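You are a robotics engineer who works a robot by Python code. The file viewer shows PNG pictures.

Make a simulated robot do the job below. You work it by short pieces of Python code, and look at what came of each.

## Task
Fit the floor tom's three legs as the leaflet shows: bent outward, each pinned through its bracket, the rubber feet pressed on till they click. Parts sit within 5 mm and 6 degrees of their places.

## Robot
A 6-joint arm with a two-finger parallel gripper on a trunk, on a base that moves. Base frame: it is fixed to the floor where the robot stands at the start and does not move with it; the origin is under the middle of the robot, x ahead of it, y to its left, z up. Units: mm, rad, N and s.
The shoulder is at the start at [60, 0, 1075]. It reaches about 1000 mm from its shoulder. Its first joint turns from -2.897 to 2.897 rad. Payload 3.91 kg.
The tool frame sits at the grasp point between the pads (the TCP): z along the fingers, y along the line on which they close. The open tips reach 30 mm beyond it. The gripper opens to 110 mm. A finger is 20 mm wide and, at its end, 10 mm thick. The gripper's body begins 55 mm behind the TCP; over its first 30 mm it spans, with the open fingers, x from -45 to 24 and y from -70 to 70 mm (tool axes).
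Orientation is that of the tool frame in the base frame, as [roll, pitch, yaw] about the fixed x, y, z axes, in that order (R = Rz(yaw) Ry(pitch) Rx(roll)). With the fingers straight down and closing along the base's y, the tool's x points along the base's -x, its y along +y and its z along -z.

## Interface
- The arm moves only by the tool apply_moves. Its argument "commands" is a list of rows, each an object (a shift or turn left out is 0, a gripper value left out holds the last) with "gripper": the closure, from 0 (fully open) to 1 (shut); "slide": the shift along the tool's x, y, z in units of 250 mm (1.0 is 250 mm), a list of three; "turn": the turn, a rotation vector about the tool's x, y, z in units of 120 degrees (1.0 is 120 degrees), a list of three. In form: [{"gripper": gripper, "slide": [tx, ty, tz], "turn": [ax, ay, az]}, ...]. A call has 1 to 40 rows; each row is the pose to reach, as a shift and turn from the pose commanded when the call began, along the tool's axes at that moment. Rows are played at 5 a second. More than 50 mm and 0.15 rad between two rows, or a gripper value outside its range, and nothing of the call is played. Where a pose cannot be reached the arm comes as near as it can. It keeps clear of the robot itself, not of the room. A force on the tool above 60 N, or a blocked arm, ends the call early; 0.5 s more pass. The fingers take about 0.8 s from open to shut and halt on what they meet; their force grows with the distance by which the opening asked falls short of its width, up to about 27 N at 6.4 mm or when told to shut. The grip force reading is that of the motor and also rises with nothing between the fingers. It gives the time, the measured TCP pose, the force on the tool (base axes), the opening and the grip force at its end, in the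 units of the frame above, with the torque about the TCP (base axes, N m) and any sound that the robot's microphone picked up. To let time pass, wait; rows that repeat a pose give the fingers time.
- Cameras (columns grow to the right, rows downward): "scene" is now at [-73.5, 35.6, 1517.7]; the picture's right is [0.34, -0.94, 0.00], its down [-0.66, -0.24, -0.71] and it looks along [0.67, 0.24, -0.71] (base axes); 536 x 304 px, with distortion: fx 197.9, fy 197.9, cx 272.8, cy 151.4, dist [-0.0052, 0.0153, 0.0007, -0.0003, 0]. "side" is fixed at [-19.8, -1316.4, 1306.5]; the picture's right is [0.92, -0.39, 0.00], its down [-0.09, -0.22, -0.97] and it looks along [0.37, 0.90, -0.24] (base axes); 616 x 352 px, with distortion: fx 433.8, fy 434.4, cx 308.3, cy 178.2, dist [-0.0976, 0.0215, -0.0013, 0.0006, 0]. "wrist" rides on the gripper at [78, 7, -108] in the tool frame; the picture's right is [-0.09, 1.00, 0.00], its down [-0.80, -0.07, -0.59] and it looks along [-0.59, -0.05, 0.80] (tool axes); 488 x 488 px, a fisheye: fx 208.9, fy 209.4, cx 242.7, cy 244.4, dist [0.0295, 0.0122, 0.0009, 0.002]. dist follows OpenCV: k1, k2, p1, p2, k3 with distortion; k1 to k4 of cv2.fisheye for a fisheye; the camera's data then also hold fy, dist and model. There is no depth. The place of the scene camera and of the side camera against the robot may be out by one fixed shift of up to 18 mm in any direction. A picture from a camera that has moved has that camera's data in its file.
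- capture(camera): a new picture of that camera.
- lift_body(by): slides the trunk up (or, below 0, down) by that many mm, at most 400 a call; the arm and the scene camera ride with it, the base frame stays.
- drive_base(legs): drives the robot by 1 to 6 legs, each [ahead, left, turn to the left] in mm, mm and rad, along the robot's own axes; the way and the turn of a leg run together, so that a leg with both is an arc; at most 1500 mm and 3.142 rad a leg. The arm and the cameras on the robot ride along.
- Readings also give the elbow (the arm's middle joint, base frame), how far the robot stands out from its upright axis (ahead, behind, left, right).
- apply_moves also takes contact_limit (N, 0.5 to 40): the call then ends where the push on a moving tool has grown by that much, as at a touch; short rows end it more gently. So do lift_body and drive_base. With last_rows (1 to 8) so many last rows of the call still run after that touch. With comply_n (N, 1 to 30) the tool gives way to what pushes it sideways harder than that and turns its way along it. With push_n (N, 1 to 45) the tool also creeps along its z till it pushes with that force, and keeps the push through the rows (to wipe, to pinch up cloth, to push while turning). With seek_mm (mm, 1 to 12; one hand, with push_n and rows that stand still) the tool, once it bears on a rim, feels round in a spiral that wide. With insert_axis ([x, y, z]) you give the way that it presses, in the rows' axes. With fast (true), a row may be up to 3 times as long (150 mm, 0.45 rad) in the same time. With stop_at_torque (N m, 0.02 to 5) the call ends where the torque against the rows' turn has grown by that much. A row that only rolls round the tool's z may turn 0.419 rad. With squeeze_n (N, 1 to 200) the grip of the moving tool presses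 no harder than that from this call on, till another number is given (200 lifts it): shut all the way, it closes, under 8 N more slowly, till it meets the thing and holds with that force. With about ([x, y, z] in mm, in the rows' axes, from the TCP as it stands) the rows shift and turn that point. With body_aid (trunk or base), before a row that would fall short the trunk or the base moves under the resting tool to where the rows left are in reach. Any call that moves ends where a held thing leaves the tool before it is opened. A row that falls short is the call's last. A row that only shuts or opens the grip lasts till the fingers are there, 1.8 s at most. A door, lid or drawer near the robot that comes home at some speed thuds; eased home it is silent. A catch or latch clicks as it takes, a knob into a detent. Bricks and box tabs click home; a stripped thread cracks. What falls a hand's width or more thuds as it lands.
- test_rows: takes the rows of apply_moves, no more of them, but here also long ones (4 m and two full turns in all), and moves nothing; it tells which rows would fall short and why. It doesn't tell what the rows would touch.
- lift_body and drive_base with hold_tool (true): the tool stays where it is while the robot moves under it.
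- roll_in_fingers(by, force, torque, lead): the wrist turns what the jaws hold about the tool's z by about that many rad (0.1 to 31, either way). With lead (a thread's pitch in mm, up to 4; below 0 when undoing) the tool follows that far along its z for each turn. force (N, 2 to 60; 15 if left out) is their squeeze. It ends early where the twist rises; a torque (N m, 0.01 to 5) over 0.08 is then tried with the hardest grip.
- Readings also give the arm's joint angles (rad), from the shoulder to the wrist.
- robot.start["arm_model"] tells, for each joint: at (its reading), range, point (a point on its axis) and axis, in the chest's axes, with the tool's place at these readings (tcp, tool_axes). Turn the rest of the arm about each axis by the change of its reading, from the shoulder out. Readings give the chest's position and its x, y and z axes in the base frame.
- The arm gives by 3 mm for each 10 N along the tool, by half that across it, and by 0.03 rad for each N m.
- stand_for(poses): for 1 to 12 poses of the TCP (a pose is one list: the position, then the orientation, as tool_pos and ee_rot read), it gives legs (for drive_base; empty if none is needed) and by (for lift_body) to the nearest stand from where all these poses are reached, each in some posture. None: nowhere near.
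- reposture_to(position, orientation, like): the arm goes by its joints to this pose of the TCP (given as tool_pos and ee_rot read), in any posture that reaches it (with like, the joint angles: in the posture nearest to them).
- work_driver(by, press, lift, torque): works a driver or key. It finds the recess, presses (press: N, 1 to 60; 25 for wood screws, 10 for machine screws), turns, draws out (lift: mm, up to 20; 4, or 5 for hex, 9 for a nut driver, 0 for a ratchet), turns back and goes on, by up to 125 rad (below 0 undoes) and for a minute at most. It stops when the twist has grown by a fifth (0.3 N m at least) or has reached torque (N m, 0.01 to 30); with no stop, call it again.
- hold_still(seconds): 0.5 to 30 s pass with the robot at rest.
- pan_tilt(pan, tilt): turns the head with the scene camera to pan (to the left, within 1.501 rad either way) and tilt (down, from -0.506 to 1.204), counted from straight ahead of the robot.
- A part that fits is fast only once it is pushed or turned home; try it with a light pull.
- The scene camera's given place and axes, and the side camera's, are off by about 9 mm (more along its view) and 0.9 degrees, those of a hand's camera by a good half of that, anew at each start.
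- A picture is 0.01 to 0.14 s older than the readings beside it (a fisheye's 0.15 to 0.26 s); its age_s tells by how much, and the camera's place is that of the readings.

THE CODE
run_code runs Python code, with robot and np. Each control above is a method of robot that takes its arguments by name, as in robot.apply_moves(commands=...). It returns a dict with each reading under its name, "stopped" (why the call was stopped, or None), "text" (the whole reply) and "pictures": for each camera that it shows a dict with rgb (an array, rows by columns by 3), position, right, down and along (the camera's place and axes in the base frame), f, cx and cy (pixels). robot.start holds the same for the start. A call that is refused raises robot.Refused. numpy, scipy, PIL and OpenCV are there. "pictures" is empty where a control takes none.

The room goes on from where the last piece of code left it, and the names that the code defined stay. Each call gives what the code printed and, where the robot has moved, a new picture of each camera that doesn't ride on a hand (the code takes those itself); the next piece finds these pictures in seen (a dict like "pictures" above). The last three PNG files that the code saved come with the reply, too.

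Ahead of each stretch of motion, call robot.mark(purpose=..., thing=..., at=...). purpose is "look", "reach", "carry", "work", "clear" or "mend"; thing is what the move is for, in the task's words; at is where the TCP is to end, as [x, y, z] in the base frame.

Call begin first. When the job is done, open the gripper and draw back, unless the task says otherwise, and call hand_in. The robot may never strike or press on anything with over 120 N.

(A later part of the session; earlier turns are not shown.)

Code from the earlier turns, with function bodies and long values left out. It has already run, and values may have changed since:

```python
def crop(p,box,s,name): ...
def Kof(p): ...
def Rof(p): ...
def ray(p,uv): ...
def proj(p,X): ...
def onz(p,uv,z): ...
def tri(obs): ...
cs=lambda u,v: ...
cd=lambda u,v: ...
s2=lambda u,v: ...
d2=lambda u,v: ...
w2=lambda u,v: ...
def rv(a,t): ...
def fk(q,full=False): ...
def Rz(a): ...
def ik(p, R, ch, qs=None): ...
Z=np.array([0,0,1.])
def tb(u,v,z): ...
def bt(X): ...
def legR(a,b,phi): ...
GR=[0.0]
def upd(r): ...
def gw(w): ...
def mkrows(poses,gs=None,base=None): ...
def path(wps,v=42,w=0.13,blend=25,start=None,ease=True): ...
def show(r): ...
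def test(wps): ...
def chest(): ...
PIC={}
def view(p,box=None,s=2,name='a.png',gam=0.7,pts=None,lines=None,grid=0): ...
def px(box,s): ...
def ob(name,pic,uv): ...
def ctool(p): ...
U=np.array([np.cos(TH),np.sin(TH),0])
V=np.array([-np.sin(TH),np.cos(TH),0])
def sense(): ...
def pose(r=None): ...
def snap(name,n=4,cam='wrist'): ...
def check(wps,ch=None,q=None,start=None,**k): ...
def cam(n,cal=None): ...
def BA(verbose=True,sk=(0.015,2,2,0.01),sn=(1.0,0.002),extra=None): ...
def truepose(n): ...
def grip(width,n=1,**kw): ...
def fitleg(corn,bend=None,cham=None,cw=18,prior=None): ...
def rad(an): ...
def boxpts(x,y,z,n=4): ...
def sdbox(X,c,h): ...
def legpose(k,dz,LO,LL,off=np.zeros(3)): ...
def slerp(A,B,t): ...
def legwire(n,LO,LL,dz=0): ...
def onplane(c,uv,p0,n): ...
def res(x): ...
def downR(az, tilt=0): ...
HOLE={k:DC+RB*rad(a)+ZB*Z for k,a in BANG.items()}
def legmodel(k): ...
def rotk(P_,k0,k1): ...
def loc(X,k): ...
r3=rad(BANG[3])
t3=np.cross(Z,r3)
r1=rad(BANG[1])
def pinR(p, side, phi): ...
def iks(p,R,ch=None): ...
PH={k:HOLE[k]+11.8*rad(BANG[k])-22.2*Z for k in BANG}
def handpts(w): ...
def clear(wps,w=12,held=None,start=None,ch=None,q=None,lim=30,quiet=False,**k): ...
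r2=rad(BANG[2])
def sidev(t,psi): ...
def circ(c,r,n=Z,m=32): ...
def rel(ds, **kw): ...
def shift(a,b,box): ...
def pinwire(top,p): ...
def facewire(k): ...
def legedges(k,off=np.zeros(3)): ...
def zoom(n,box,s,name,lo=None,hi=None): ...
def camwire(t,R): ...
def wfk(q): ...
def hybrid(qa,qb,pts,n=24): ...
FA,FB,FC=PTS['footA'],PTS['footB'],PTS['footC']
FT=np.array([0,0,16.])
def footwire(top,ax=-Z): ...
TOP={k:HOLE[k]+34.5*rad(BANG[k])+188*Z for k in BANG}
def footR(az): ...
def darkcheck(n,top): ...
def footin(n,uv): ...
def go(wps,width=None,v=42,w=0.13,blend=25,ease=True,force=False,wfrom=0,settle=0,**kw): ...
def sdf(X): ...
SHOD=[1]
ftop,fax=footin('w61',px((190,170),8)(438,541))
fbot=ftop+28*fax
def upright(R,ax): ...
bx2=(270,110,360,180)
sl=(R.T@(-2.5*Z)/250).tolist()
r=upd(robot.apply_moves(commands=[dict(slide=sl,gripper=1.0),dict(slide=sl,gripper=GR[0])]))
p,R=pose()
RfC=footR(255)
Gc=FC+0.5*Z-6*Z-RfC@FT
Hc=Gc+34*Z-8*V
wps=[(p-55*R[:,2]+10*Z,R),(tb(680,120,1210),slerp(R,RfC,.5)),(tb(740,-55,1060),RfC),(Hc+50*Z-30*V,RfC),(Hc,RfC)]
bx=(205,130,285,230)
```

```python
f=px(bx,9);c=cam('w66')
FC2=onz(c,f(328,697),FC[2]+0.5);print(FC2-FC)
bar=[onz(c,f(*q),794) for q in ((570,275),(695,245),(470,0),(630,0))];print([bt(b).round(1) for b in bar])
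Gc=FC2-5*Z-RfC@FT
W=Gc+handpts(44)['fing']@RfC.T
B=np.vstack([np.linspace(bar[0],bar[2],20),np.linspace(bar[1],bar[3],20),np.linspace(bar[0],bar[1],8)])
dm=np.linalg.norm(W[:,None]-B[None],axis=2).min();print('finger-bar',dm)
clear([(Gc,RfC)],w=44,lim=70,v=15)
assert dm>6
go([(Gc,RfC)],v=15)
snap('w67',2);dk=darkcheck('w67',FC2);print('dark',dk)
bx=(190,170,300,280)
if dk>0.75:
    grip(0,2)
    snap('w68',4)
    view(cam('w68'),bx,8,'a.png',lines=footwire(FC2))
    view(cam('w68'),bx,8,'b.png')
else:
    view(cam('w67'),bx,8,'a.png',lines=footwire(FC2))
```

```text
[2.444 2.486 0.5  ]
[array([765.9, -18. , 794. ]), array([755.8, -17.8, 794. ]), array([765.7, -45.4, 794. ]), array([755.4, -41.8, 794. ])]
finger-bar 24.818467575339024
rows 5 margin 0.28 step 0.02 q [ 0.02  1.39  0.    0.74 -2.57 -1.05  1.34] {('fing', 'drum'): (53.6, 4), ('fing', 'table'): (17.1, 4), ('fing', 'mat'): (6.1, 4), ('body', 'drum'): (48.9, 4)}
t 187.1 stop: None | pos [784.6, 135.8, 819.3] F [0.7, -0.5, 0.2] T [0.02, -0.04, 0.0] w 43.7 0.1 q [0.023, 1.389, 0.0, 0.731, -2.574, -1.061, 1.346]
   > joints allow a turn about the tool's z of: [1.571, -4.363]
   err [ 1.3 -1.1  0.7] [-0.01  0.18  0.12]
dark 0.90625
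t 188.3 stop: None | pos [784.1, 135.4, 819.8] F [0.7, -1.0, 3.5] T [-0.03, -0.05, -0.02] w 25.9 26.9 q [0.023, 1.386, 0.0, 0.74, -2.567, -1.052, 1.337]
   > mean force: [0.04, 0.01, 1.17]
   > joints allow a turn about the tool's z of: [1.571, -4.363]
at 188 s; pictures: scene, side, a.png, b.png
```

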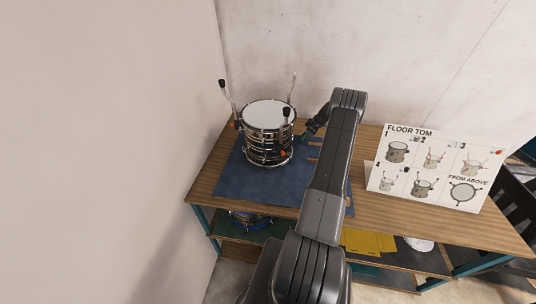

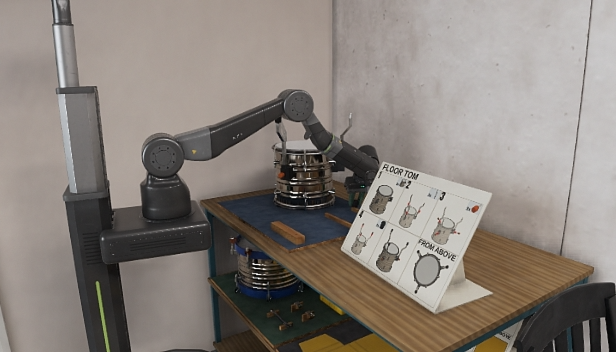

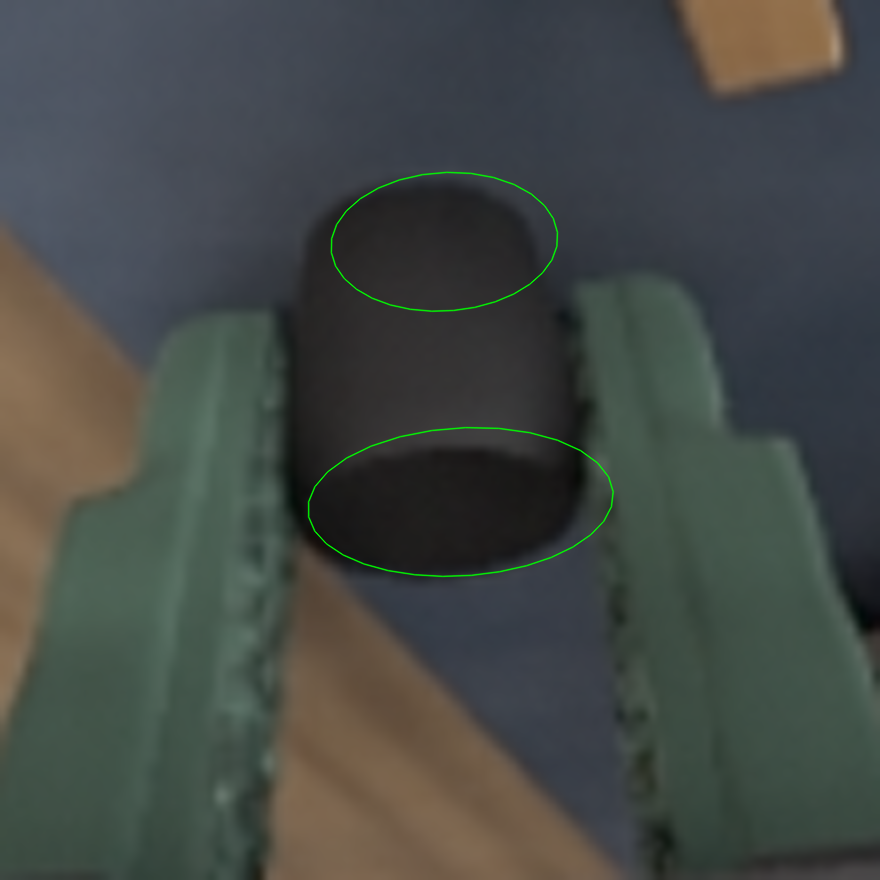

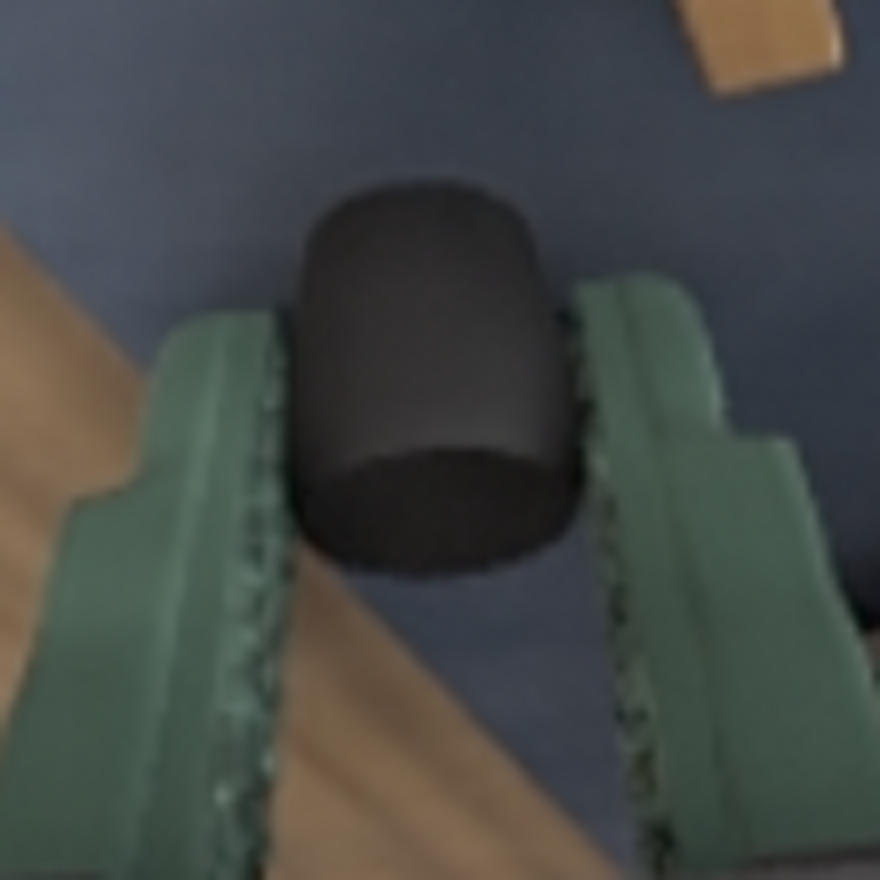

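```python
ftopB,faxB,fbotB=ftop.copy(),fax.copy(),fbot.copy()
ftop,fax=footin('w68',px((190,170),8)(436,513));fbot=ftop+28*fax
print(ftop,fax,fbot)
p,R=pose()
held=np.vstack([circ(ftop,13.5,fax,9),circ(fbot,11,fax,9)])
for az in (225,235,245,255,265):
    Rf3=upright(footR(az),fax)
    H3=TOP[3]+22*Z+1.0*r3-Rf3@fbot
    print(az,bt(H3),iks(H3,Rf3))
    wps=[(p+60*Z-20*V,RfC),(tb(800,-25,1000),slerp(RfC,Rf3,.4)),(H3+25*Z-55*V,Rf3),(H3+10*Z,Rf3),(H3,Rf3)]
    clear(wps,w=27,held=held,lim=55,blend=50)
```

```text
[-2.951 -0.169 13.655] [0.473 0.003 0.881] [10.295 -0.078 38.323]
225 [ 826.357   80.802 1205.633] [(array([-0.12,  1.  ,  0.  ,  0.4 , -2.78, -1.41,  2.3 ]), 0.08), (array([-0.3 ,  0.98,  0.  ,  0.33,  0.29,  1.44, -0.64]), 0.3)]
rows 14 margin 0.08 step 0.11 q [-0.12  1.    0.    0.4  -2.78 -1.41  2.3 ] {('fing', 'table'): (30.3, 0), ('fing', 'mat'): (19.3, 0), ('body', 'drum'): (53.9, 0), ('held', 'table'): (22.9, 0), ('held', 'mat'): (11.9, 0), ('fing', 'leg3'): (23.4, 13), ('held', 'leg3'): (15.0, 13)}
235 [ 827.544   79.76  1205.633] [(array([-0.1 ,  1.06,  0.  ,  0.28, -2.73, -1.53,  2.15]), 0.14), (array([-0.27,  1.03,  0.  ,  0.22,  0.36,  1.56, -0.8 ]), 0.18)]
rows 14 margin 0.14 step 0.13 q [-0.1   1.06  0.    0.28 -2.73 -1.53  2.15] {('fing', 'table'): (30.3, 0), ('fing', 'mat'): (19.3, 0), ('body', 'drum'): (53.9, 0), ('held', 'table'): (22.9, 0), ('held', 'mat'): (11.9, 0), ('fing', 'leg3'): (23.2, 13), ('held', 'leg3'): (14.9, 13)}
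245 [ 828.894   78.939 1205.633] [(array([-0.09,  1.17,  0.  ,  0.08, -2.68, -1.69,  2.03]), 0.05), (array([-0.26,  1.11,  0.  ,  0.05,  0.42,  1.71, -0.93]), 0.01)]
rows 14 margin -0.2 step 0.31 q [-0.09  1.17  0.    0.08 -2.68 -1.69  2.03] {('fing', 'table'): (30.3, 0), ('fing', 'mat'): (19.3, 0), ('body', 'drum'): (53.9, 0), ('held', 'table'): (22.9, 0), ('held', 'mat'): (11.9, 0), ('fing', 'leg3'): (23.0, 13), ('held', 'leg3'): (14.9, 13)}
255 [ 830.366   78.366 1205.633] []
rows 14 margin -9 step 0.4 q [-0.09  1.31  0.   -0.21 -2.64 -1.9   1.95] {('fing', 'table'): (30.3, 0), ('fing', 'mat'): (19.3, 0), ('body', 'drum'): (53.9, 0), ('held', 'table'): (22.9, 0), ('held', 'mat'): (11.9, 0), ('fing', 'leg3'): (22.9, 13), ('held', 'leg3'): (14.9, 13)}
265 [ 831.916   78.057 1205.633] []
rows 14 margin -9 step 0.34 q [-0.09  1.28  0.   -0.12 -2.63 -1.92  1.76] {('fing', 'table'): (30.3, 0), ('fing', 'mat'): (19.3, 0), ('body', 'drum'): (54.0, 0), ('held', 'table'): (22.9, 0), ('held', 'mat'): (11.9, 0), ('fing', 'leg3'): (22.9, 13), ('held', 'leg3'): (14.9, 13)}
at 188 s; pictures: none, as the robot has not moved
```

```python
Rf3=upright(footR(230),fax)
H3=TOP[3]+22*Z+1.0*r3-Rf3@fbot
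wps=[(p+60*Z-20*V,RfC),(tb(800,-25,1000),slerp(RfC,Rf3,.5)),(H3+22*Z-55*V,Rf3),(H3+8*Z,Rf3),(H3,Rf3)]
clear(wps,w=27,held=held,lim=55,blend=50)
robot.mark(purpose='carry',thing='third rubber foot',at=(H3-20*Z).round(1).tolist())
go(wps,blend=50,settle=1)
snap('w69',6)
p,R=pose()
print('foot bottom',loc(p+R@fbot,3),'axis',(R@fax).round(3))
bx=(190,110,300,250)
view(cam('w69'),bx,7,'a.png',lines=legedges(3)+footwire(p+R@ftop,R@fax))
view(cam('w69'),bx,7,'b.png',gam=1)
view(cam('w69'),None,2,'c.png',lines=legedges(3))
```

```text
rows 13 margin 0.11 step 0.12 q [-0.11  1.03  0.    0.35 -2.75 -1.46  2.22] {('fing', 'table'): (31.3, 0), ('fing', 'mat'): (20.3, 0), ('body', 'drum'): (54.2, 0), ('held', 'table'): (23.9, 0), ('held', 'mat'): (12.9, 0), ('fing', 'leg3'): (23.3, 12), ('held', 'leg3'): (15.0, 12)}
t 191.6 stop: None | pos [802.1, 221.8, 1205.1] F [-0.8, 0.2, -0.7] T [0.02, -0.03, 0.02] w 25.9 27.0 q [-0.112, 1.031, 0.0, 0.333, -2.756, -1.471, 2.231]
   > joints allow a turn about the tool's z of: [0.698, -5.236]
   err [-0.1  1.5 -0.7] [-0.23  0.06 -0.03]
foot bottom [ 34.9   1.3 209.3] axis [-0.001 -0.004 -1.   ]
at 192 s; pictures: scene, side, a.png, b.png, c.png
```

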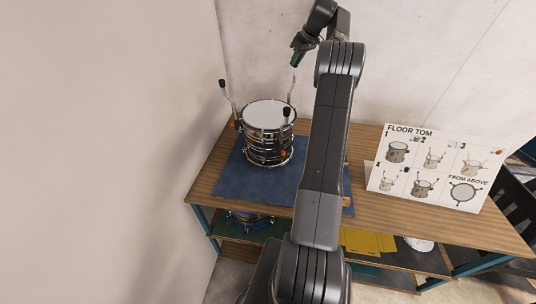

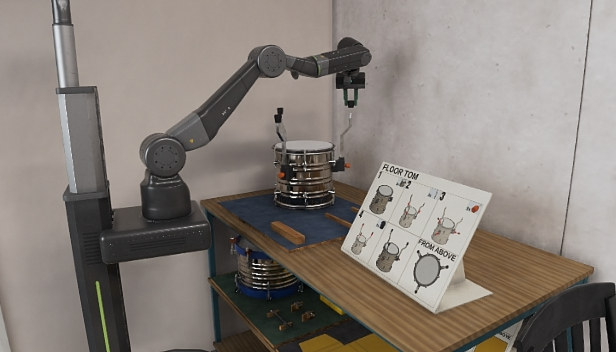

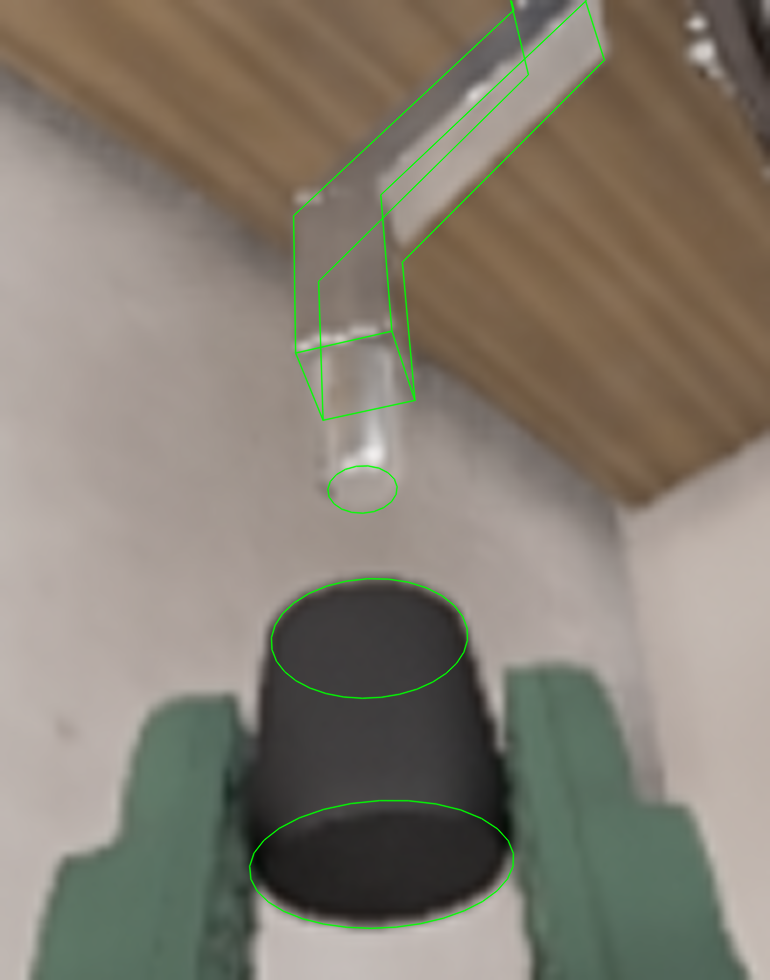

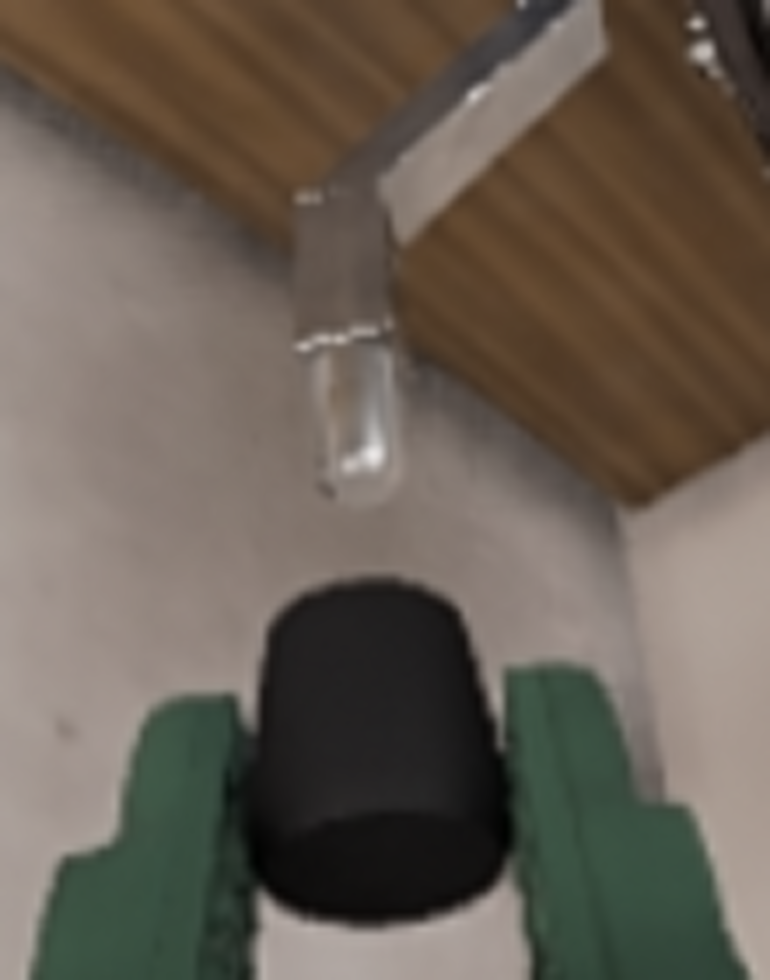

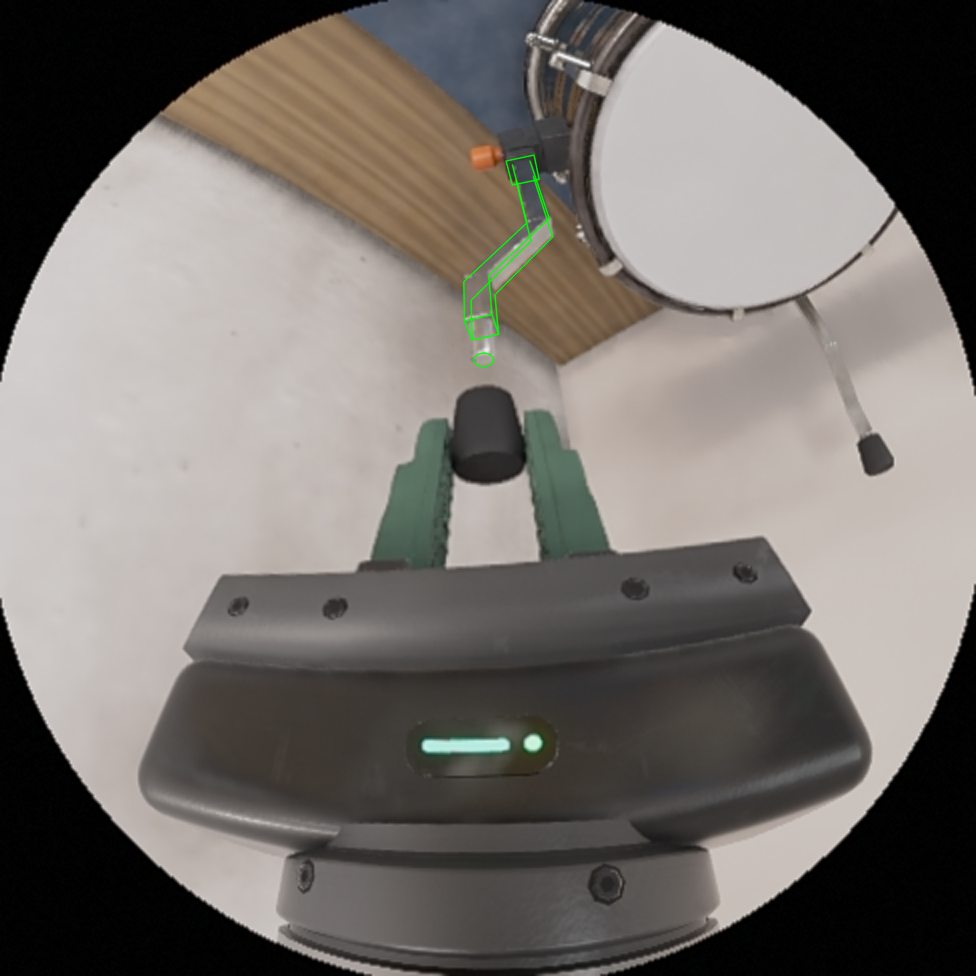

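```python
f=px(bx,7);c=cam('w69')
print('shoulder near edge',loc(onz(c,f(344,337),HOLE[3][2]+168.5),3),'stub top',loc(onz(c,f(360,479),HOLE[3][2]+188),3))
p,R=pose()
tgt=HOLE[3]+35.0*r3-1.1*t3+191*Z
d=tgt-(p+R@fbot);print(d)
rel([d*0.4,d*0.8,d,d])
snap('w70',6);p,R=pose()
print('foot bottom',loc(p+R@fbot,3),'axis',(R@fax).round(3))
bx=(205,130,285,250)
view(cam('w70'),bx,8,'a.png',lines=legedges(3)+footwire(p+R@ftop,R@fax))
view(cam('w70'),bx,8,'b.png',gam=1)
```

```text
shoulder near edge [ 34.2  -6.7 168.5] stub top [ 34.3  -1.7 188. ]
[ -0.73   -2.243 -18.263]
t 192.7 stop: None | pos [800.4, 218.0, 1188.3] F [0.2, 0.0, 0.4] T [0.01, 0.03, 0.04] w 25.9 26.6 q [-0.108, 1.018, 0.0, 0.412, -2.752, -1.414, 2.201]
   > joints allow a turn about the tool's z of: [0.698, -5.061]
foot bottom [ 34.5  -1.2 192.5] axis [-0.001 -0.003 -1.   ]
at 193 s; pictures: scene, side, a.png, b.png
```

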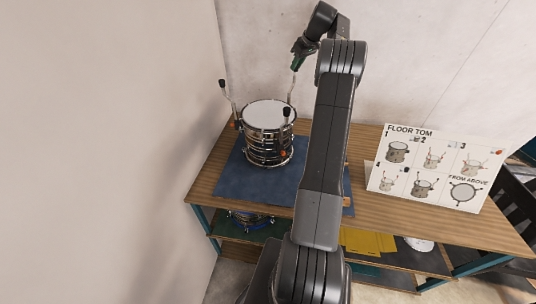

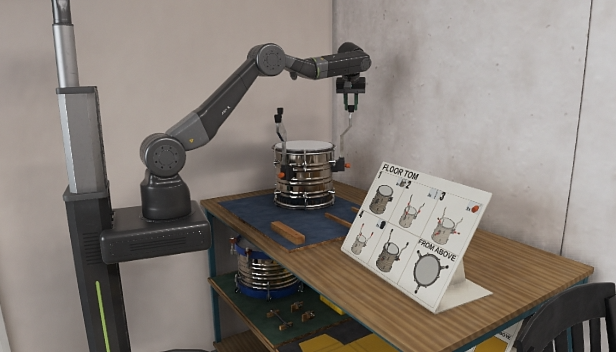

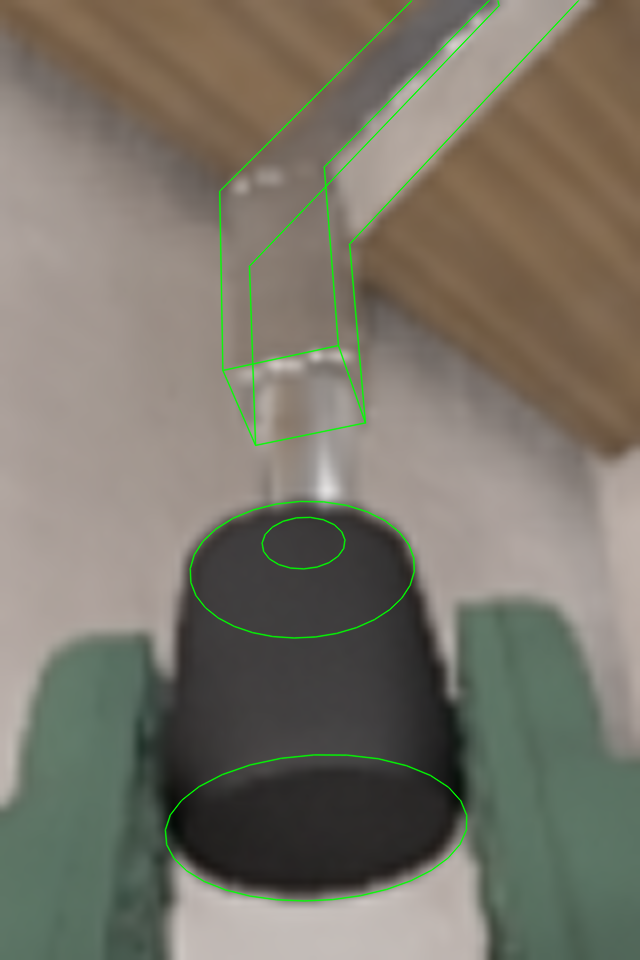

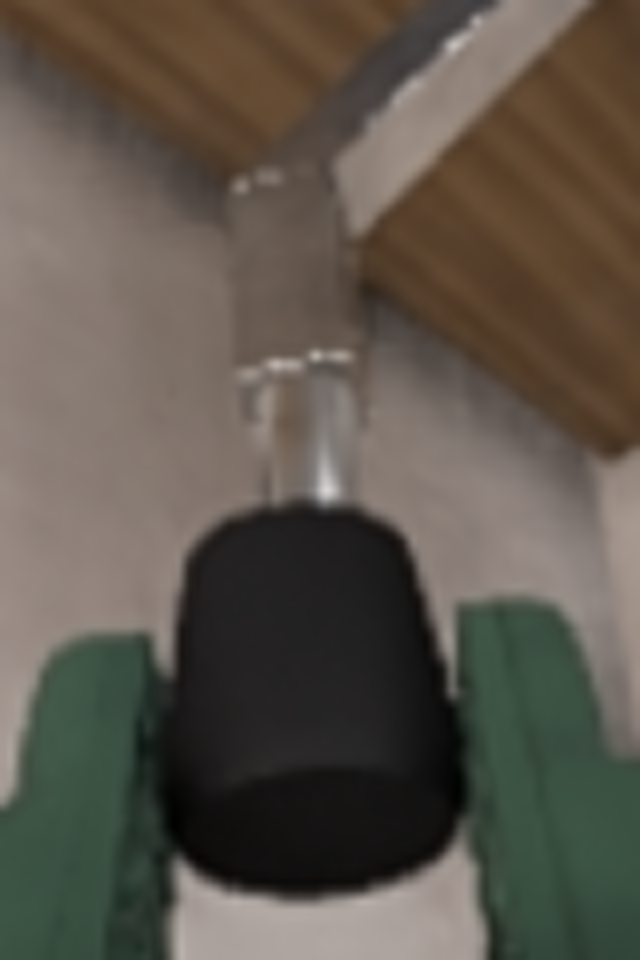

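```python
f=px(bx,8)
print('seated foot2 edge',loc(onz(cam('w64'),f(295,524),HOLE[2][2]+168.5),2))
e=loc(onz(cam('w70'),f(294,362),HOLE[3][2]+168.5),3);print('edge',e)
p,R=pose();fb=loc(p+R@fbot,3)
dr=e[0]+0.3-fb[0];dt=e[1]+6-0.5-fb[1];print(dr,dt)
o=dr*r3+dt*t3
robot.mark(purpose='work',thing='third rubber foot',at=(p+o-20*Z).round(1).tolist())
zs=[1.0,2.5,4,5.5,7,9,11.5,14,16.5,19,21,22.5,24,25.5,27]
r=rel([o-z*Z+np.clip((z-6)/10,0,1)*2.0*r3 for z in zs],contact_limit=8)
snap('w71',6);p,R=pose()
print('foot bottom',loc(p+R@fbot,3),'axis',(R@fax).round(3))
view(cam('w71'),bx,8,'a.png',lines=legedges(3)+footwire(p+R@ftop,R@fax))
view(cam('w71'),bx,8,'b.png',gam=1)
```

```text
seated foot2 edge [ 32.    0.6 168.5]
edge [ 33.3  -4.9 168.5]
-0.9000000000000057 1.7999999999999996
t 196.1 stop: stopped in row 15: the force on the tool changed by as much as was asked; the commanded pose now lies on the row's line, as far along as the tool got | pos [800.7, 219.4, 1168.1] F [0.1, 0.4, 1.1] T [0.05, 0.1, -0.02] w 25.8 26.8 q [-0.108, 1.021, 0.0, 0.461, -2.74, -1.368, 2.183]
   > joints allow a turn about the tool's z of: [0.698, -5.061]
   > heard: snap
   > stopped in row 15: the force on the tool changed by as much as was asked; the commanded pose now lies on the row's line, as far along as the tool got
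foot bottom [ 35.5   1.4 172.4] axis [-0.006  0.003 -1.   ]
at 196 s; pictures: scene, side, a.png, b.png
```

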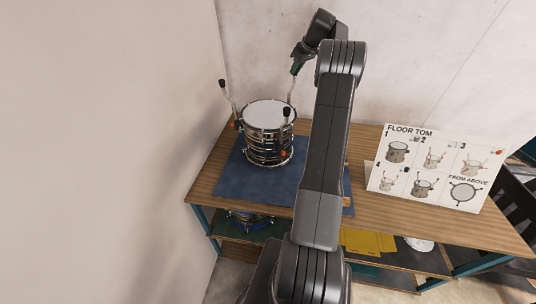

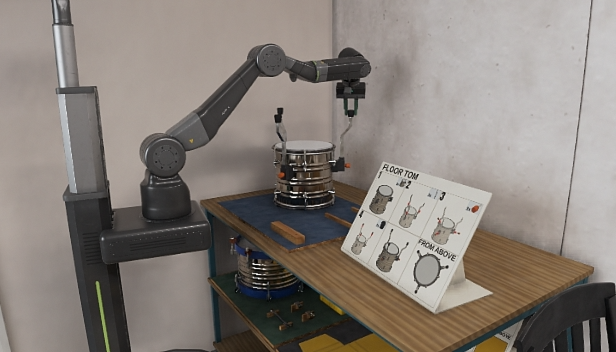

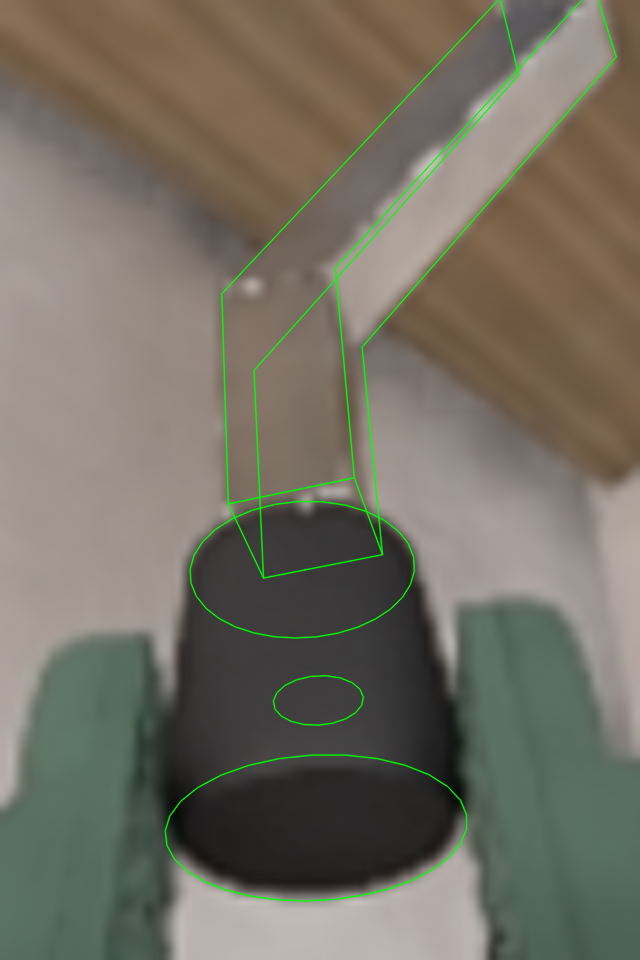

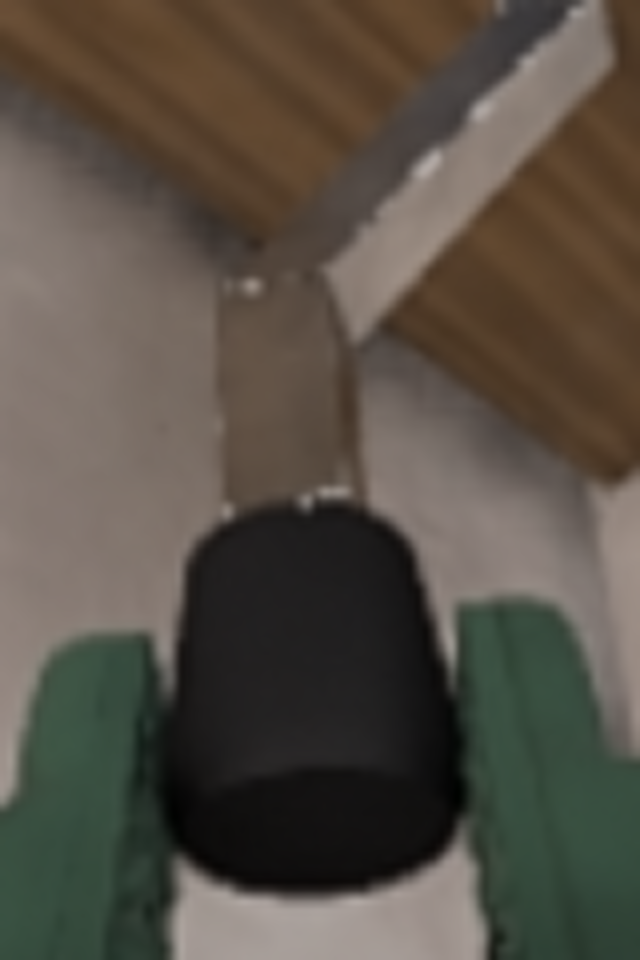

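```python
r=rel([-2*Z,-4*Z,-4*Z]);p,R=pose();print('foot bottom',loc(p+R@fbot,3))
r=rel([3*Z,5.5*Z,7*Z,7*Z]);snap('w72',6);p,R=pose();print('foot bottom',loc(p+R@fbot,3))
view(cam('w72'),bx,8,'b.png',gam=1)
view(cam('w72'),None,2,'c.png',lines=pinwire(PH[3]+22.5*r3,-r3))
SHOD.append(3) if 3 not in SHOD else None
# plan the retreat
Rend=downR(225,28)
Pend=tb(560,-120,1240)
wps=[(p-45*R[:,2]-10*U,R),(tb(720,-30,1240),slerp(R,Rend,.5)),(Pend,Rend)]
clear(wps,w=50,lim=70,blend=40)
```

```text
t 197.0 stop: None | pos [801.2, 218.9, 1167.8] F [0.9, 1.0, 7.8] T [0.11, 0.01, -0.01] w 25.8 26.6 q [-0.108, 1.023, 0.0, 0.461, -2.744, -1.363, 2.183]
   > joints allow a turn about the tool's z of: [0.698, -5.061]
foot bottom [ 35.8  -0.7 172.8]
t 198.0 stop: None | pos [803.5, 219.1, 1169.4] F [-0.6, 0.3, -3.9] T [0.0, 0.01, -0.01] w 25.8 26.8 q [-0.11, 1.025, 0.0, 0.447, -2.749, -1.377, 2.189]
   > joints allow a turn about the tool's z of: [0.698, -5.061]
foot bottom [ 36.1   1.5 174.3]
rows 11 margin 0.11 step 0.12 q [ 0.34  0.37  0.    1.35 -2.65 -1.31  1.74] {('fing', 'leg3'): (17.0, 0), ('fing', 'foot3'): (8.9, 0)}
at 198 s; pictures: scene, side, b.png, c.png
```

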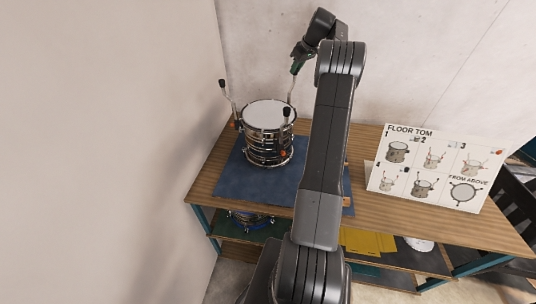

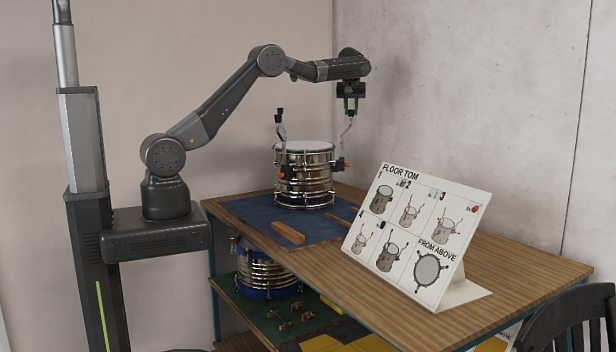

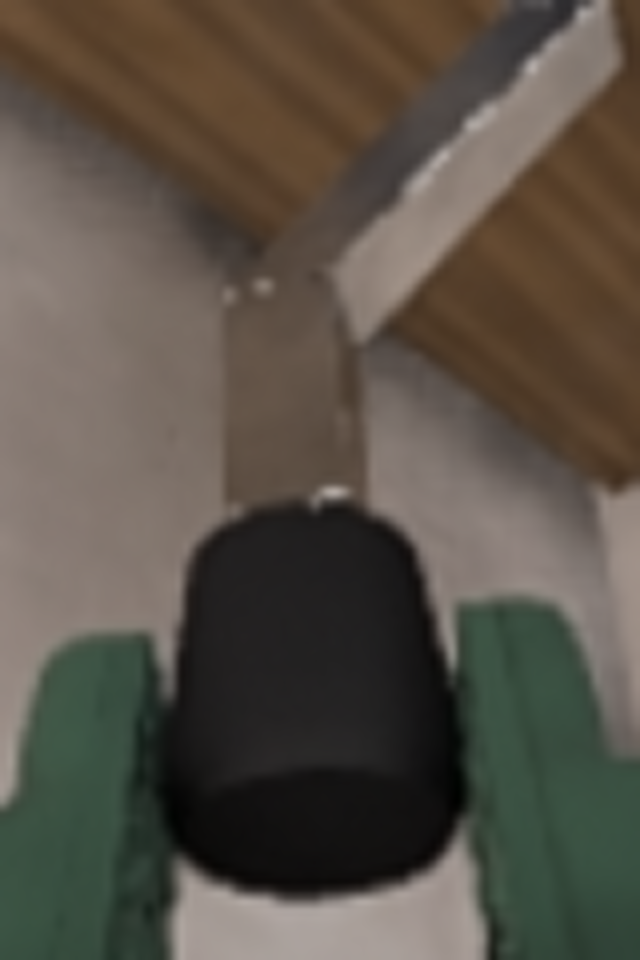

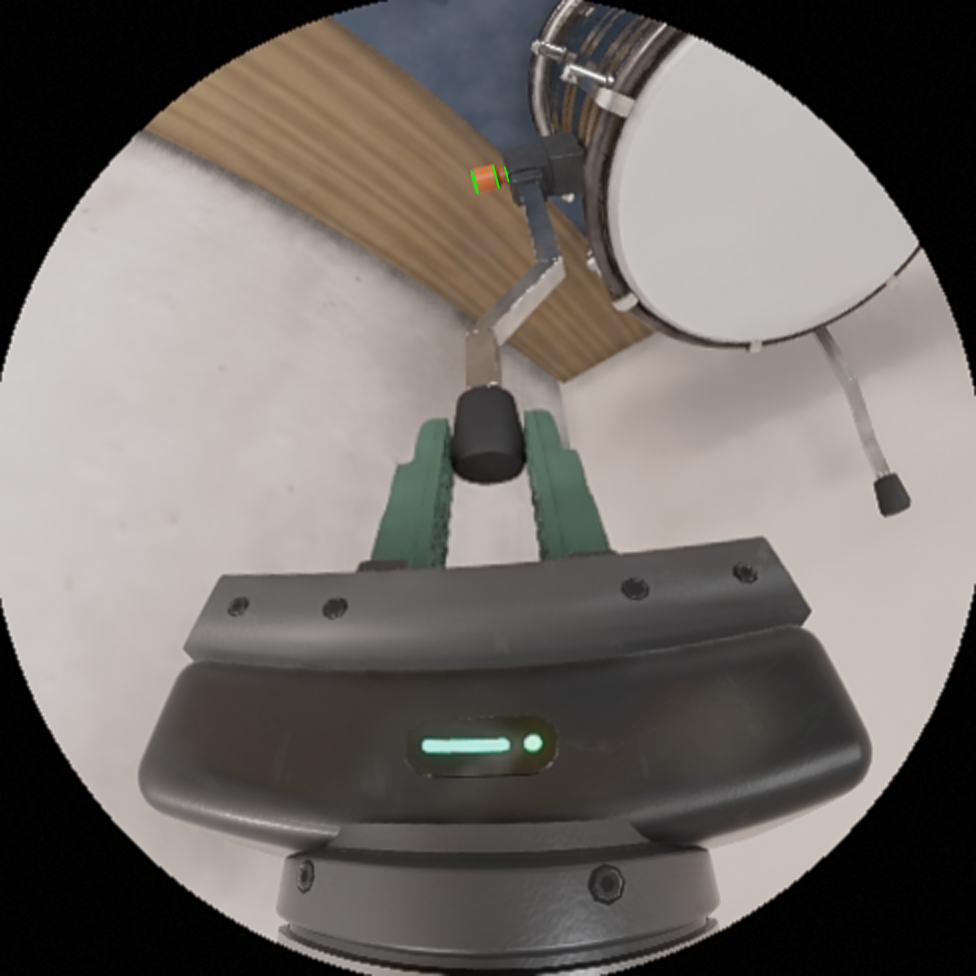

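```python
p,R=pose()
Pend=tb(570,-90,1210);Rend=downR(235,24)
robot.mark(purpose='clear',thing='third rubber foot',at=Pend.round(1).tolist())
GR[0]=gw(50)
sl=(R.T@(-2.5*Z)/250).tolist()
r=upd(robot.apply_moves(commands=[dict(slide=sl,gripper=1.0),dict(slide=sl,gripper=GR[0])]));sense();show(r)
assert r['grip_width']>40
p,R=pose()
wps=[(p-50*R[:,2]-4*U-4*V,R),(tb(720,-20,1220),slerp(R,Rend,.5)),(Pend,Rend)]
clear(wps,w=50,lim=70,blend=40)
go(wps,blend=40,settle=1,width=110,wfrom=3)
snap('w73',8);snap('s9',8,cam='scene');snap('d14',8,cam='side')
RK={1:r1,2:r2,3:r3}
L=sum([pinwire(PH[k]+22.5*RK[k],-RK[k])+footwire(TOP[k]+12*Z+2*RK[k]) for k in RK],[])
view(cam('w73'),None,2,'a.png')
view(cam('s9'),(205,60,325,180),8,'b.png')
view(cam('d14'),(255,95,375,215),8,'c.png')
```

```text
t 198.9 stop: None | pos [803.8, 219.3, 1168.2] F [0.2, 0.5, 0.4] T [0.01, -0.02, 0.0] w 49.9 0.0 q [-0.108, 1.023, 0.0, 0.456, -2.747, -1.37, 2.185]
   > joints allow a turn about the tool's z of: [0.698, -5.061]
rows 10 margin 0.12 step 0.14 q [ 0.26  0.42  0.    1.34 -2.72 -1.33  1.65] {('fing', 'leg3'): (15.2, 0), ('fing', 'foot3'): (8.3, 0)}
t 201.3 stop: None | pos [577.0, 7.8, 1208.3] F [-0.3, 0.8, -0.1] T [-0.01, 0.02, -0.02] w 110.1 0.0 q [0.264, 0.428, 0.0, 1.337, -2.712, -1.321, 1.649]
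   > joints allow a turn about the tool's z of: [1.222, -4.538]
   err [-0.4 -0.7 -1.2] [ 0.29 -0.07  0.21]
at 201 s; pictures: scene, side, a.png, b.png, c.png
```

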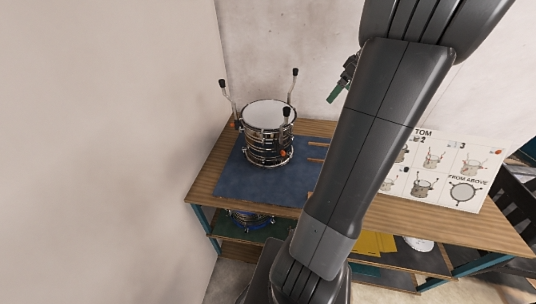

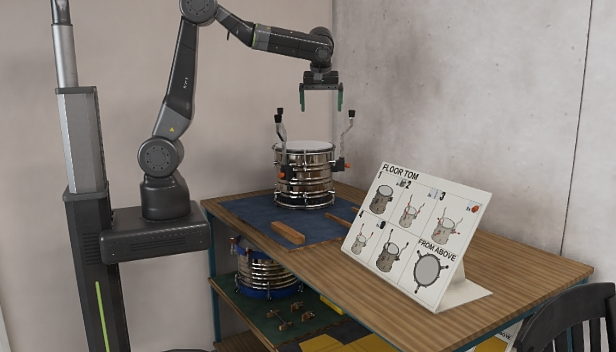

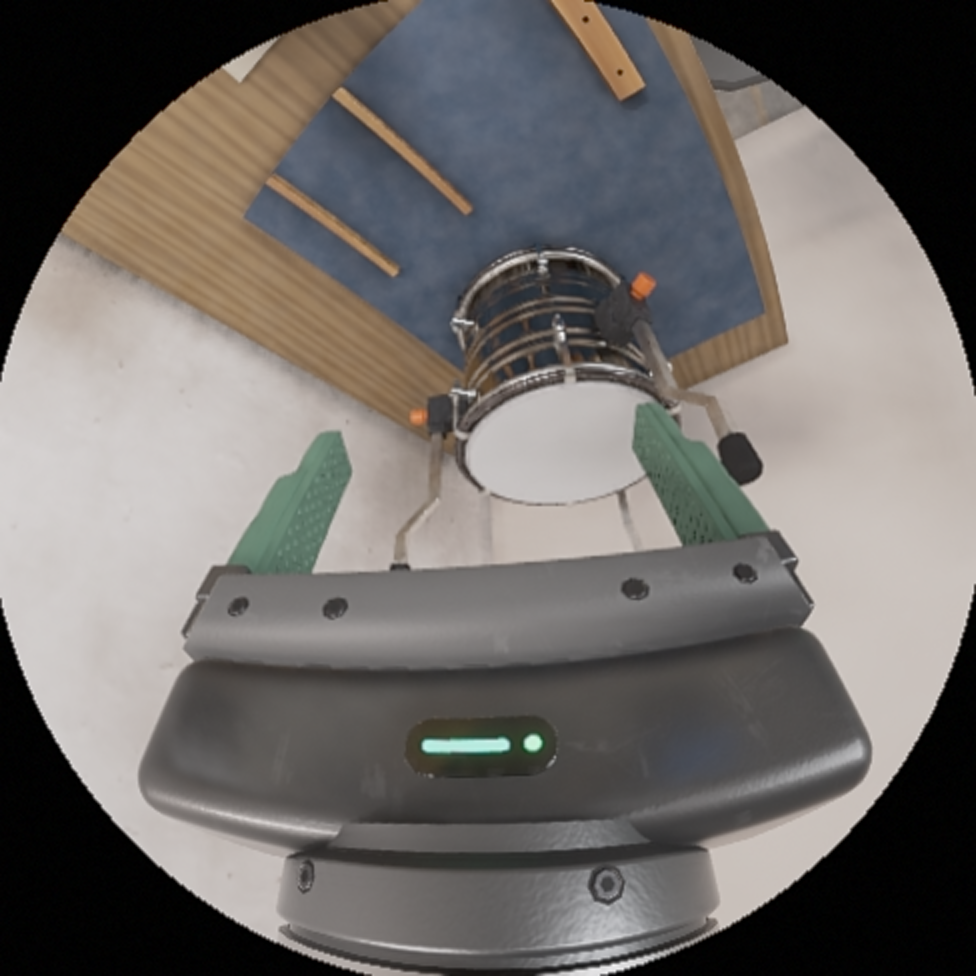

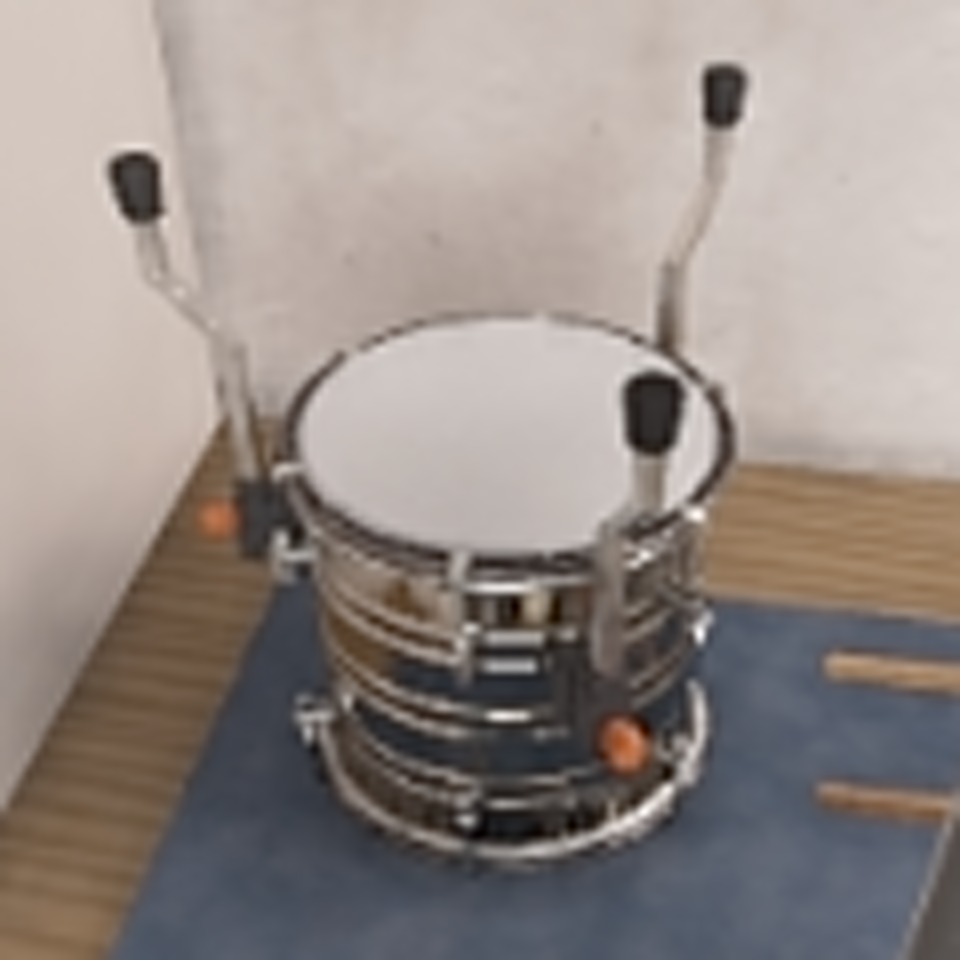

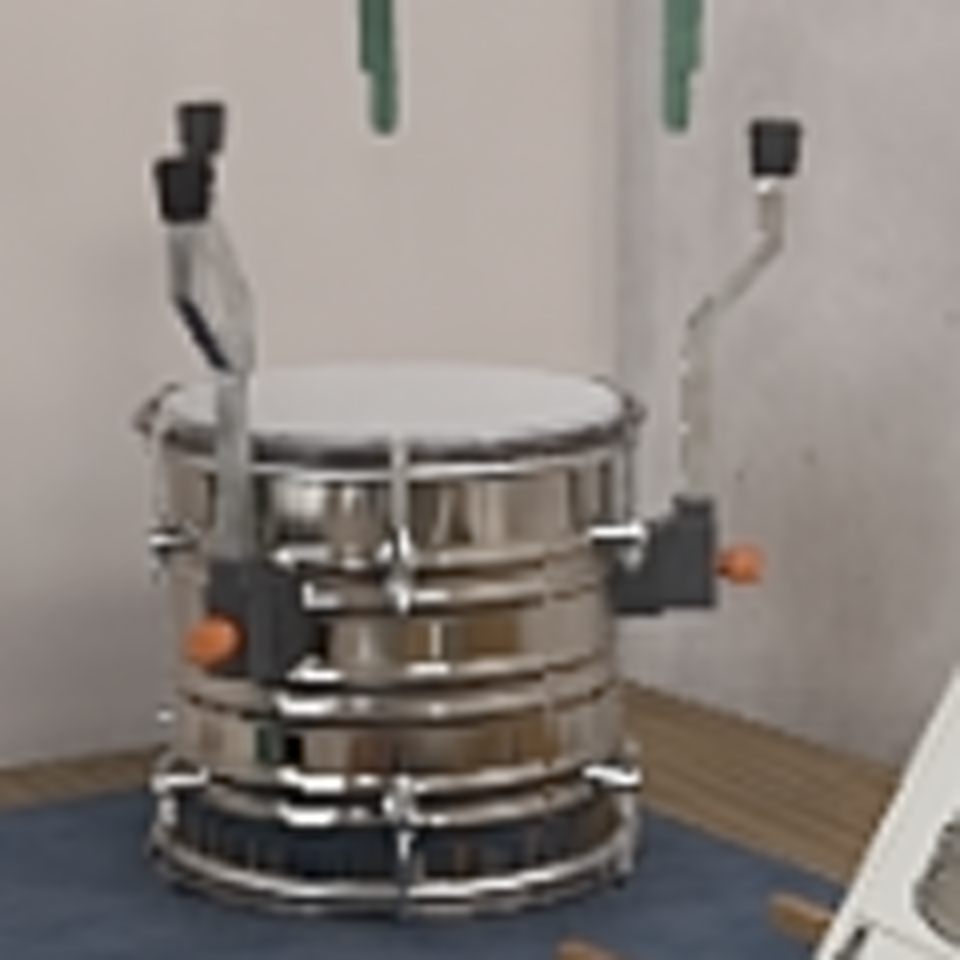

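```python
def orange(n,k,rr=6):
    c=cam(n);uv=np.array(proj(c,PH[k]+14*RK[k])).ravel();a=PIC[n]['av'];u0,v0=int(uv[0])-rr,int(uv[1])-rr
    b=a[v0:v0+2*rr+1,u0:u0+2*rr+1];m=np.clip(b[...,0]-1.45*b[...,1],0,None)
    if m.sum()<1: return None
    yy,xx=np.mgrid[:m.shape[0],:m.shape[1]];return np.round([u0+(xx*m).sum()/m.sum(),v0+(yy*m).sum()/m.sum()],2)
for k in (1,2): print(k,[orange(n,k) for n in ('s4','s5','s8','s9')])
ds=[n for n in PIC if n[0]=='d' and 'S' in PIC[n] and PIC[n]['S']['t']>140];print(ds)
for k in (1,3): print(k,[orange(n,k) for n in ds])
view(cam('w73'),(190,110,400,300),5,'a.png',lines=L)
view(cam('d14'),(330,150,500,320),6,'b.png',gam=1)
view(cam('s9'),(205,60,325,180),8,'c.png',lines=L)
```

```text
1 [array([282.28, 152.73]), array([282.31, 152.72]), None, array([282.63, 152.66])]
2 [array([231.76, 124.42]), array([231.69, 124.44]), array([231.75, 123.97]), array([231.74, 124.4 ])]
['d12', 'd13', 'd14']
1 [array([281.32, 174.44]), array([281.22, 174.59]), array([281.3 , 174.58])]
3 [array([347.04, 165.27]), array([347.02, 165.3 ]), array([347.01, 165.3 ])]
at 201 s; pictures: a.png, b.png, c.png
```

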